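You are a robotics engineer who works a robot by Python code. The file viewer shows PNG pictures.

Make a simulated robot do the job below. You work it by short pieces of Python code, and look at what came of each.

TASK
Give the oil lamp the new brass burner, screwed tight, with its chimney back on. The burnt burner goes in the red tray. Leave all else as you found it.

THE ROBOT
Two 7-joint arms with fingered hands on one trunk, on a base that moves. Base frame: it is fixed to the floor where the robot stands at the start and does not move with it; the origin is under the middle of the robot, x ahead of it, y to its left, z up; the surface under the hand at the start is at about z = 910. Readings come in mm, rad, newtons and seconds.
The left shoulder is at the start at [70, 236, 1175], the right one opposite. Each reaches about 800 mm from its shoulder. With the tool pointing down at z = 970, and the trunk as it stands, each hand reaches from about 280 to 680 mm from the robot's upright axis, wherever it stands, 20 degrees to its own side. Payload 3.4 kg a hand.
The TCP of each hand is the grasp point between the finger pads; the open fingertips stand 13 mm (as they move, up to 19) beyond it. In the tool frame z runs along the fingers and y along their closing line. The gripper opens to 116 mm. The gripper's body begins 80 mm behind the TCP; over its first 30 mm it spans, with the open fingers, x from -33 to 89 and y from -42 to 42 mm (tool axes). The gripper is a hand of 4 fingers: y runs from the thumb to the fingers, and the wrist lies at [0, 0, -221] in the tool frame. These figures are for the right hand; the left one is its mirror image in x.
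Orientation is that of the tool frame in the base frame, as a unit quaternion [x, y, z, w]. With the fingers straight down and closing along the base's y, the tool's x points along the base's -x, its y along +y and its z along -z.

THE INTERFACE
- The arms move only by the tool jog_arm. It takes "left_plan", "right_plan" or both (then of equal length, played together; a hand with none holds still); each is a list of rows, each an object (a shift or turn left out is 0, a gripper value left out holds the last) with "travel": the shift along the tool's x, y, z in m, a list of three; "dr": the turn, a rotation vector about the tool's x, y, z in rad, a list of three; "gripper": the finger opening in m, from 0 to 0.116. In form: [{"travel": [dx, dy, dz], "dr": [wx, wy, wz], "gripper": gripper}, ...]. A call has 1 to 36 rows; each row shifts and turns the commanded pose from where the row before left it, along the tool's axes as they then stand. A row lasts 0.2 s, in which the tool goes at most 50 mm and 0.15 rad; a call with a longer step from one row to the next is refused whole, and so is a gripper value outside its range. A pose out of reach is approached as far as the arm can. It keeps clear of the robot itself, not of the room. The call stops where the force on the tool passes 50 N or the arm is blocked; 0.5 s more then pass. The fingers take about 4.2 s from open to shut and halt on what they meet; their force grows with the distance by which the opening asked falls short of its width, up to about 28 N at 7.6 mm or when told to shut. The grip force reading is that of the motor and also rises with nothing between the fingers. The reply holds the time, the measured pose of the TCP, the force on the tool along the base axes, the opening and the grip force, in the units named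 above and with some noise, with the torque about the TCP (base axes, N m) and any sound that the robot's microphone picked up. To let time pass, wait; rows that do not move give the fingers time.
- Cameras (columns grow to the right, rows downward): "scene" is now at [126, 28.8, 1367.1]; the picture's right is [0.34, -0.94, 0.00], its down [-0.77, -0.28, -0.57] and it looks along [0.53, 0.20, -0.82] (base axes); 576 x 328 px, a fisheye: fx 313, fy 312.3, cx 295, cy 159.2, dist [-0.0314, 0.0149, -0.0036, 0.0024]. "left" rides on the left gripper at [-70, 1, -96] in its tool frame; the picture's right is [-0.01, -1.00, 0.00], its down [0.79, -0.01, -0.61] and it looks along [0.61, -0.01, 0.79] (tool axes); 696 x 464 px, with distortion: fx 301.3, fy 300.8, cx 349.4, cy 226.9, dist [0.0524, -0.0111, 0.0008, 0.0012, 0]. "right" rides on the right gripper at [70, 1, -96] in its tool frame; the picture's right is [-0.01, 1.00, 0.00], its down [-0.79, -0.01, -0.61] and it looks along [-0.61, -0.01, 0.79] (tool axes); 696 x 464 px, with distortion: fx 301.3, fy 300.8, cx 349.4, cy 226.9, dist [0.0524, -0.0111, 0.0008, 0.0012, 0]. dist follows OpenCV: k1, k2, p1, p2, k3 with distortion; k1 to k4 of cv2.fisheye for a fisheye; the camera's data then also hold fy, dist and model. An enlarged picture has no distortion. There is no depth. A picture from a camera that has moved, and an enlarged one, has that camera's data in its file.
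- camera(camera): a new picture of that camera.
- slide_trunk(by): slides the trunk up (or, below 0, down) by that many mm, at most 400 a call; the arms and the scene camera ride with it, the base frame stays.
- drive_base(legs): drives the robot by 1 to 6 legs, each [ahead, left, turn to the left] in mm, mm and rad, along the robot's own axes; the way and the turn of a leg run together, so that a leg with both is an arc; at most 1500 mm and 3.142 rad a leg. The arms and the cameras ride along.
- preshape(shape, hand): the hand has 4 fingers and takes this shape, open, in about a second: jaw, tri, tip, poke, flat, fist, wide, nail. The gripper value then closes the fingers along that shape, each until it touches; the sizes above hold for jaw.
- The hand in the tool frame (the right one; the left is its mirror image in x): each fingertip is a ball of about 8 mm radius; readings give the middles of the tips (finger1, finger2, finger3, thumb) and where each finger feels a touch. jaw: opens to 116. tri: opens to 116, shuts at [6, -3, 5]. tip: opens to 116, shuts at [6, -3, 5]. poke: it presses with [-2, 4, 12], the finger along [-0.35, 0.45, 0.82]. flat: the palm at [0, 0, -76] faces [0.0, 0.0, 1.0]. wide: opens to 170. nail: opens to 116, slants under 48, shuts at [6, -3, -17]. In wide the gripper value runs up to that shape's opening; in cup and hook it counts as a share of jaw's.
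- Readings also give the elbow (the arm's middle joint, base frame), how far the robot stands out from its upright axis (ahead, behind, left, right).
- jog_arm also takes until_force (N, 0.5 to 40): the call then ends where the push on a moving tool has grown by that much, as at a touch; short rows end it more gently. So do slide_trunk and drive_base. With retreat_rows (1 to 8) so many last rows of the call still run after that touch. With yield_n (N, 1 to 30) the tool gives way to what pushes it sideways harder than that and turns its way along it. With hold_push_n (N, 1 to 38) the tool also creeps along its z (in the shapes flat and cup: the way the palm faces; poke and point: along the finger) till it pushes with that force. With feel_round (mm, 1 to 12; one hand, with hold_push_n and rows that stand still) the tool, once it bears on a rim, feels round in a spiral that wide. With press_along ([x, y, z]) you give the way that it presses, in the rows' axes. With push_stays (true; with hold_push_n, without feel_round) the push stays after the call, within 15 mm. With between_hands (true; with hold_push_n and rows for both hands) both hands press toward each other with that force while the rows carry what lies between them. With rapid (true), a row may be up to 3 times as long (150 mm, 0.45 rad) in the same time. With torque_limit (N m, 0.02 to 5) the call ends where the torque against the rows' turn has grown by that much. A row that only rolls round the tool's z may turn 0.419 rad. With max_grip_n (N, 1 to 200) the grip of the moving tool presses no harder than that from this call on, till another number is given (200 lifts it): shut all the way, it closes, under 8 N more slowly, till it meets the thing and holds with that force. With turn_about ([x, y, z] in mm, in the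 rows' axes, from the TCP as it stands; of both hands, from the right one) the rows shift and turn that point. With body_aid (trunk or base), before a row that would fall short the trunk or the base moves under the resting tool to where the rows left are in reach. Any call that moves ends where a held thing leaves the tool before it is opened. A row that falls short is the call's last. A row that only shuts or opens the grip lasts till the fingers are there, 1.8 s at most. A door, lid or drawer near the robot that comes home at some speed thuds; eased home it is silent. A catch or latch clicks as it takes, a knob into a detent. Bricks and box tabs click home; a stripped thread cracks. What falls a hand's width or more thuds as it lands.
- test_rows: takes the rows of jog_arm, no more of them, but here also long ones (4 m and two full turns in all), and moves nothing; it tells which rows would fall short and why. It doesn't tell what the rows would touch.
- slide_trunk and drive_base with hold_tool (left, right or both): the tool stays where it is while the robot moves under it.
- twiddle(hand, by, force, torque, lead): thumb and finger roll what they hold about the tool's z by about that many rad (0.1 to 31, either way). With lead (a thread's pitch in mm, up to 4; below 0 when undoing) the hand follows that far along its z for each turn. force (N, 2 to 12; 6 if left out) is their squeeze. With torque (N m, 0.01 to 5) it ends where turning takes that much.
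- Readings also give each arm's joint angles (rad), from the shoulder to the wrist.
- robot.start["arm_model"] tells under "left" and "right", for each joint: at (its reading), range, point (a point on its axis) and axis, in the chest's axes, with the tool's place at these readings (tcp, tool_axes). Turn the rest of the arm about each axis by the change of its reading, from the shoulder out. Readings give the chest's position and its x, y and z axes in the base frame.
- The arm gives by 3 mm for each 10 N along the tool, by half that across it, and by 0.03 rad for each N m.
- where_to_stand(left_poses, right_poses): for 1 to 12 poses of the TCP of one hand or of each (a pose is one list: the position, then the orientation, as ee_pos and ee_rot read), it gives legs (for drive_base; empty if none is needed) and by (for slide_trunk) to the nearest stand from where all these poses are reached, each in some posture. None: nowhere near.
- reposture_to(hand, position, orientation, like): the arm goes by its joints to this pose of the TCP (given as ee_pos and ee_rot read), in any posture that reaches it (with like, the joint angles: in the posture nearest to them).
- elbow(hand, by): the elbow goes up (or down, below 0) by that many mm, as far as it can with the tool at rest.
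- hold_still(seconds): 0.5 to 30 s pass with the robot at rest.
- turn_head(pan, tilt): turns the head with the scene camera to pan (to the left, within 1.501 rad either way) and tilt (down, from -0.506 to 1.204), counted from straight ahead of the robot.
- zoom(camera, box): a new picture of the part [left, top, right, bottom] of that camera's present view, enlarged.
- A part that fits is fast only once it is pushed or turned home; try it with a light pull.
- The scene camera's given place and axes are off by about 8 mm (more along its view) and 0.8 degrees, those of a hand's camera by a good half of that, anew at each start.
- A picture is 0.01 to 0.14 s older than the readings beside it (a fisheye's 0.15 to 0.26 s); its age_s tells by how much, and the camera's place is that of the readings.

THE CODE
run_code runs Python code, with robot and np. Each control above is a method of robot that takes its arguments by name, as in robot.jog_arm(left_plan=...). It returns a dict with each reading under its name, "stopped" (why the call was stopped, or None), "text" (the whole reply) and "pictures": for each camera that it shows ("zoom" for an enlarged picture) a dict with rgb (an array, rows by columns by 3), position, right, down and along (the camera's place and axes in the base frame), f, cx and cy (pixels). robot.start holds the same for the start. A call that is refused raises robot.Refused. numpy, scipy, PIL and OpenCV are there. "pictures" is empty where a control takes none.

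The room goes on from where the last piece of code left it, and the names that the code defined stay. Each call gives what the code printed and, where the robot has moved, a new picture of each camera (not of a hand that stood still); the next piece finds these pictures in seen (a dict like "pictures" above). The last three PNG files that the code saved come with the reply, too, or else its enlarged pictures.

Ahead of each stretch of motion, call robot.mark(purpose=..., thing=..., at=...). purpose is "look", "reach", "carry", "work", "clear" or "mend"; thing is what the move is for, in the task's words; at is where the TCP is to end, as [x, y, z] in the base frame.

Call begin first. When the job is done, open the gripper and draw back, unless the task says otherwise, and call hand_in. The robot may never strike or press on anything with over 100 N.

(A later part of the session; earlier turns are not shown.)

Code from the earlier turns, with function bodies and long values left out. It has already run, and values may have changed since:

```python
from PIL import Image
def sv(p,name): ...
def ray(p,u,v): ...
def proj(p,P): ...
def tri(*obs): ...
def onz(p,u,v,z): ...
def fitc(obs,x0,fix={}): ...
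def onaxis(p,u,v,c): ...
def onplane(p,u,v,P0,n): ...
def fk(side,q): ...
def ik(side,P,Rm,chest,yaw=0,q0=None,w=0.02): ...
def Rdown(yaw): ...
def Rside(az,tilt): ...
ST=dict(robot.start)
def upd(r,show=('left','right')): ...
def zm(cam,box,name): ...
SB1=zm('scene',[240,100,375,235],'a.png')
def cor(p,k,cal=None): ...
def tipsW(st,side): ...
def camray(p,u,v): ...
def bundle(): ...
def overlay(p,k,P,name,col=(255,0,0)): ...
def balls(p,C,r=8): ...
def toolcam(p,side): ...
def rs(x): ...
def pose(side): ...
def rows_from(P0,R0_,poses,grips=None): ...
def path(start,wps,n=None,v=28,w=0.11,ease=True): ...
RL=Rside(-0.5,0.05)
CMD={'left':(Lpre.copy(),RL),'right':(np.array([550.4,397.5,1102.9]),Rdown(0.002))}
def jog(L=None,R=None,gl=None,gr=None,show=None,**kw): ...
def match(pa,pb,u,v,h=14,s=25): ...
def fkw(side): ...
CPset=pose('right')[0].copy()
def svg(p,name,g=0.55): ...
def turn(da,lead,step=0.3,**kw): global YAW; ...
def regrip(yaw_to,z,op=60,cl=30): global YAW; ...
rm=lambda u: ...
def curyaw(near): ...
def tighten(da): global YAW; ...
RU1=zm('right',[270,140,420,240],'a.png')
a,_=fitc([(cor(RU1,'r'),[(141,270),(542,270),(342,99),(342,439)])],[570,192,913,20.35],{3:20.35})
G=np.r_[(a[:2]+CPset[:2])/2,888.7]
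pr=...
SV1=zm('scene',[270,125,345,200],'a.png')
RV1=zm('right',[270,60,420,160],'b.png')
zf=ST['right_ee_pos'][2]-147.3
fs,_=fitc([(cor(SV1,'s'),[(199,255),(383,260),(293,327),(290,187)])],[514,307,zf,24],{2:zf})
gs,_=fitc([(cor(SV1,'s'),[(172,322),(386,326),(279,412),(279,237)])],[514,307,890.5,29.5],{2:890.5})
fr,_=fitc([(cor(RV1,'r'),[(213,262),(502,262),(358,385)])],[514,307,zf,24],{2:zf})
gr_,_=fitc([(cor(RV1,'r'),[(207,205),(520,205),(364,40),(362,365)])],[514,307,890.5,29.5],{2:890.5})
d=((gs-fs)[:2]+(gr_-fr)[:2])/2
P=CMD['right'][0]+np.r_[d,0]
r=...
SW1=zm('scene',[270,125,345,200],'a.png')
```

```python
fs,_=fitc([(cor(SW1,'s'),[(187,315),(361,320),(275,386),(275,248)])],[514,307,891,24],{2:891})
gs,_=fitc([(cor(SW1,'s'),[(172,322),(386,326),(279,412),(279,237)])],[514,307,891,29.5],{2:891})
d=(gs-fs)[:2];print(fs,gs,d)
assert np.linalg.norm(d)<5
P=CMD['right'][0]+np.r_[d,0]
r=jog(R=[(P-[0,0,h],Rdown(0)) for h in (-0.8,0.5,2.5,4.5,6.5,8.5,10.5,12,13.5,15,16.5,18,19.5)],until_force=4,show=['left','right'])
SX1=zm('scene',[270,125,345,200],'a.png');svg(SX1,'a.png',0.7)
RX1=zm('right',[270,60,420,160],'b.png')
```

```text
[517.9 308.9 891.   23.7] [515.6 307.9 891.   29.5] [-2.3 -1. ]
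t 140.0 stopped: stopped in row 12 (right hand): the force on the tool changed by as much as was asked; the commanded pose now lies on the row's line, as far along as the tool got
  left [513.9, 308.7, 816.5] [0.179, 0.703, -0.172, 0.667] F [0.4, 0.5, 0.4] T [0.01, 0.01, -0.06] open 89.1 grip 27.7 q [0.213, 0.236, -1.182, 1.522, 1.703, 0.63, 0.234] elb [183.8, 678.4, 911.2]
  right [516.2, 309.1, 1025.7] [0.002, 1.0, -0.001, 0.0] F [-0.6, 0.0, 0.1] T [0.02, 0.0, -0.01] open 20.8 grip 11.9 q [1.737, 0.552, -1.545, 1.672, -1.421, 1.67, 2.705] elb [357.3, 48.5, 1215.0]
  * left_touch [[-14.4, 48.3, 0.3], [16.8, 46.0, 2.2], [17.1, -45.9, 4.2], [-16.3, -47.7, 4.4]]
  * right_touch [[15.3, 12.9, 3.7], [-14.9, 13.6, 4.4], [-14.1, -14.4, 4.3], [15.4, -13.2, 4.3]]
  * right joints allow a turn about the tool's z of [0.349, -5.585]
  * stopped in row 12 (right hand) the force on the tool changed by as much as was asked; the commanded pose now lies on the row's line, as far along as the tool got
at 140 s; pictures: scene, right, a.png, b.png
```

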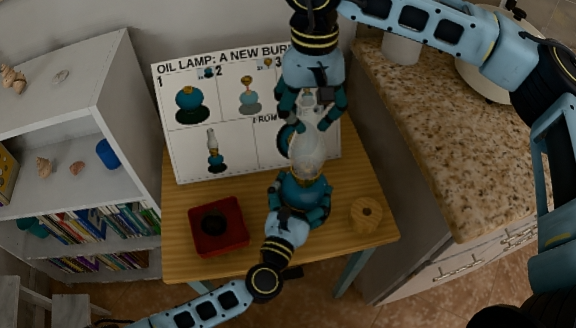

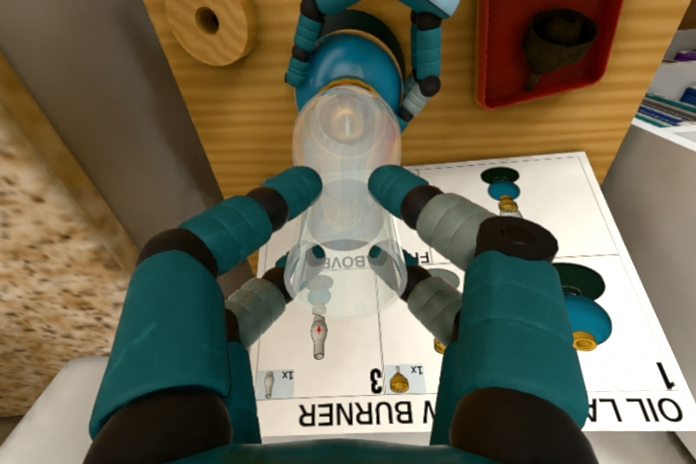

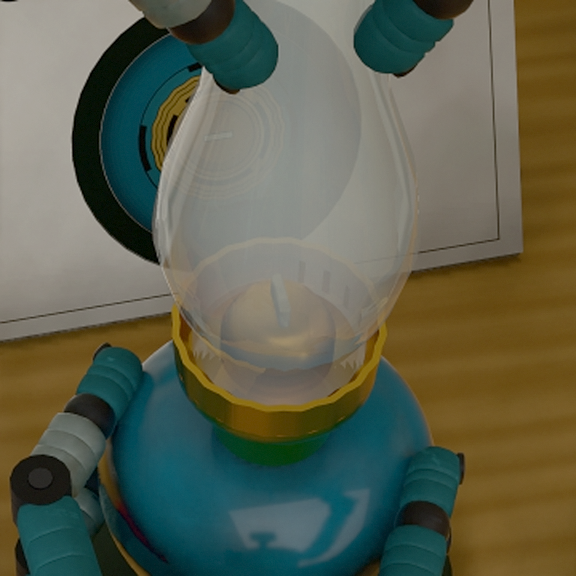

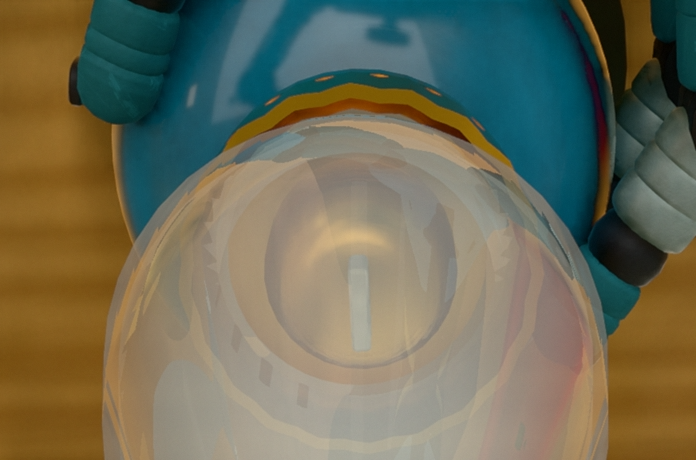

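```python
robot.mark(purpose='clear',thing='chimney and oil lamp',at=[495,280,1135])
r=jog(R=[CMD['right']],L=[CMD['left']],gr=56,gl=116,max_grip_n=200)
if r['right_opening']>48 and r['left_opening']>110:
    P=CMD['right'][0];PL=CMD['left'][0];n=11
    pr=path(CMD['right'],[(P+[0,0,60],Rdown(0)),([495,280,1135],Rdown(0))],n=n)
    pl=path(CMD['left'],[(PL-70*RL[:,2]+[0,0,2],RL),(PL-145*RL[:,2]+[0,0,40],RL)],n=n)
    r=jog(R=pr,L=pl,gr=100)
SY1=zm('scene',[160,70,410,290],'a.png');svg(SY1,'a.png',0.75)
LY1=zm('left',[230,0,450,150],'b.png');svg(LY1,'b.png',0.8)
RY1=zm('right',[290,50,490,230],'c.png')
```

```text
t 141.3 stopped: None
  left [513.8, 308.6, 816.6] [0.178, 0.703, -0.172, 0.667] F [-0.1, -0.2, 0.0] T [0.03, 0.0, 0.02] open 114.8 grip 0.0 q [0.213, 0.234, -1.182, 1.522, 1.703, 0.632, 0.234] elb [183.8, 678.4, 911.2]
  right [516.6, 307.8, 1025.0] [0.002, 1.0, -0.001, 0.0] F [-0.3, 0.6, -0.3] T [-0.01, -0.02, 0.01] open 56.7 grip 0.0 q [1.735, 0.548, -1.545, 1.67, -1.422, 1.67, 2.705] elb [357.3, 48.5, 1215.0]
  * left_mean force [0.12, 0.2, -0.25]
  * right_mean force [-0.31, -0.28, 0.17]
  * left joints allow a turn about the tool's z of [3.316, -2.793]
  * right joints allow a turn about the tool's z of [0.349, -5.585]
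t 144.1 stopped: None
  left [387.0, 378.2, 864.4] [0.178, 0.704, -0.172, 0.666] F [0.7, 0.0, 0.0] T [0.04, 0.03, -0.01] open 114.4 grip 0.1 q [-0.089, 0.6, -1.229, 2.08, 1.66, 0.778, 0.077] elb [100.0, 772.2, 930.5]
  right [494.4, 278.9, 1135.0] [-0.003, 1.0, -0.001, -0.001] F [-0.5, -0.8, 0.4] T [-0.04, -0.01, -0.01] open 100.8 grip 0.0 q [2.07, 0.607, -1.627, 1.641, -1.143, 1.77, 2.63] elb [331.6, 32.5, 1286.2]
  * left joints allow a turn about the tool's z of [3.142, -2.793]
  * right joints allow a turn about the tool's z of [0.349, -5.585]
at 144 s; pictures: scene, right, left, a.png, b.png, c.png
```

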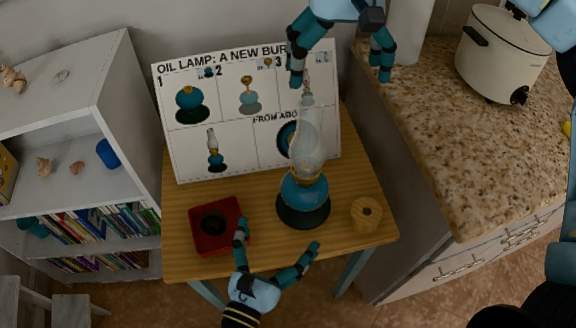

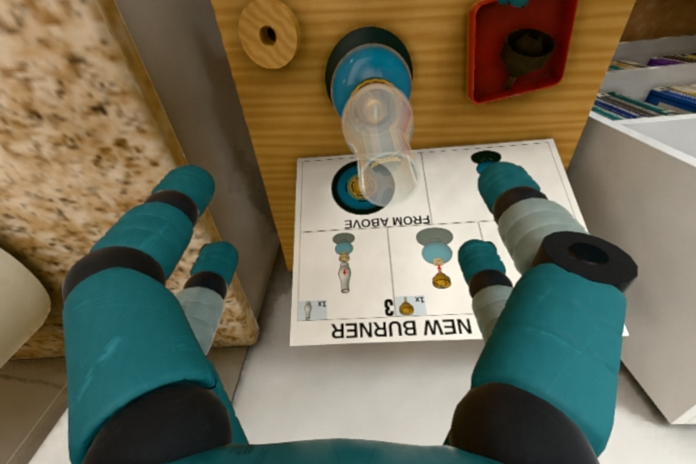

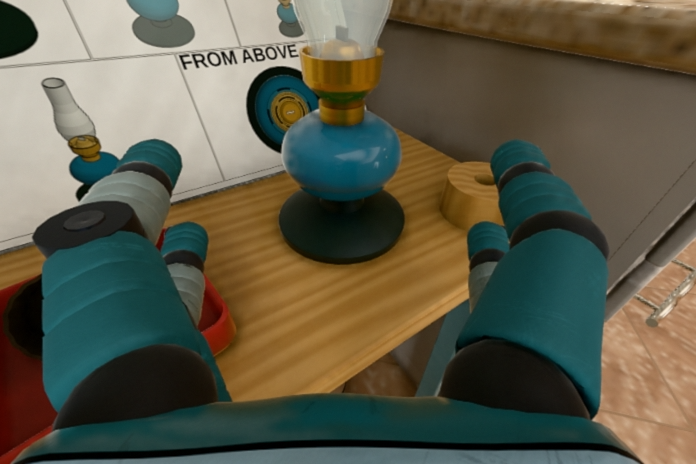

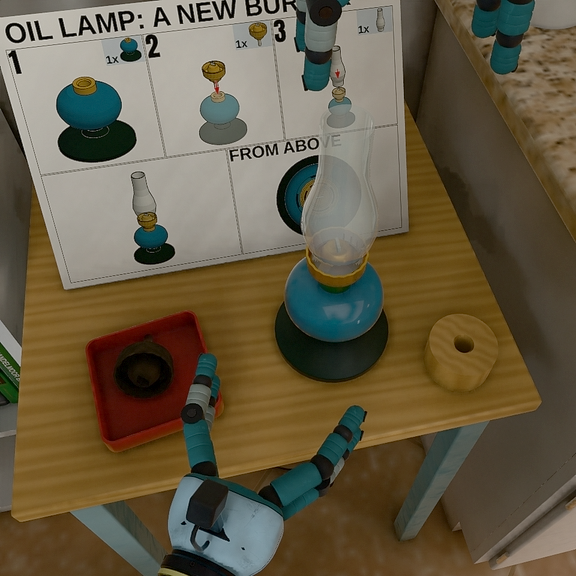

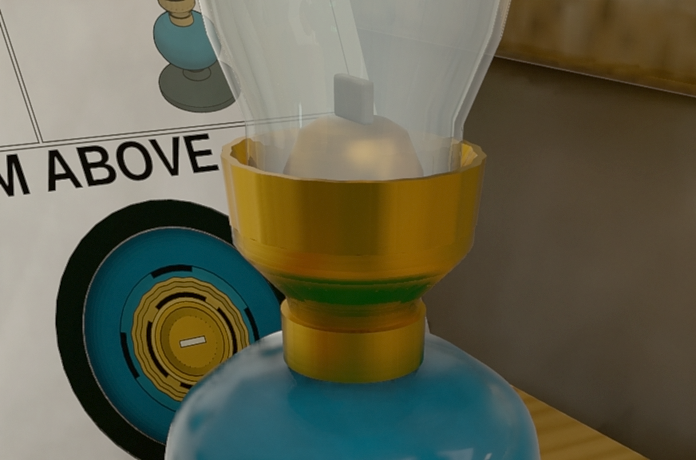

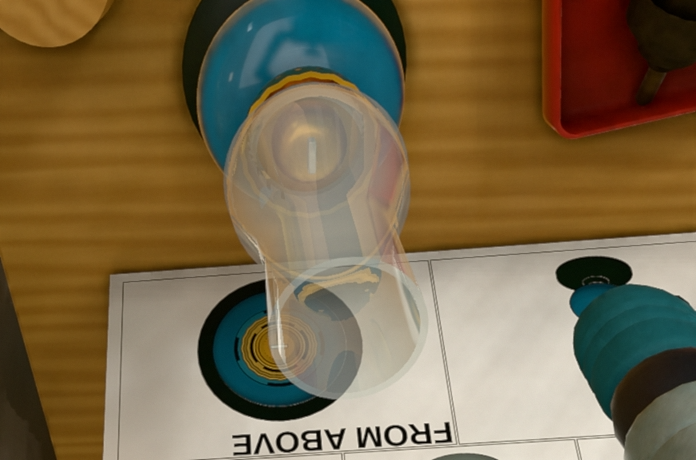

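```python
SZ=robot.zoom(camera='scene',box=[240,100,375,235])['pictures']['zoom']
Image.fromarray(np.hstack([SB1['rgb'],SZ['rgb']]).astype(np.uint8)).save('a.png')
print(fitc([(cor(RY1,'r'),[(270,328),(428,328),(349,256),(349,400)]),(cor(SY1,'s'),[(320,124),(373,126),(347,143),(347,107)])],[516,308,1052,20.35],{3:20.35}))
print(SB1['position'],SZ['position'])
```

```text
(array([ 517.4,  307.4, 1049. ,   20.4]), np.float64(0.74))
[ 177.8  392.2 1370.8] [ 177.3  390.  1368.3]
at 144 s; pictures: a.png
```

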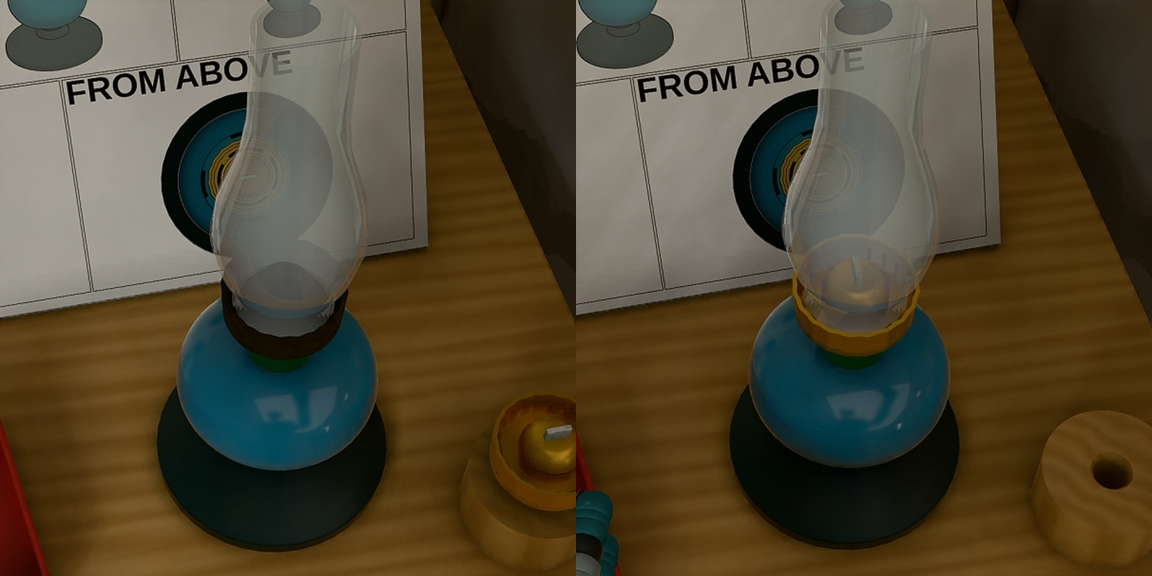

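Request:
hand_in()

```text
Handed in.
```

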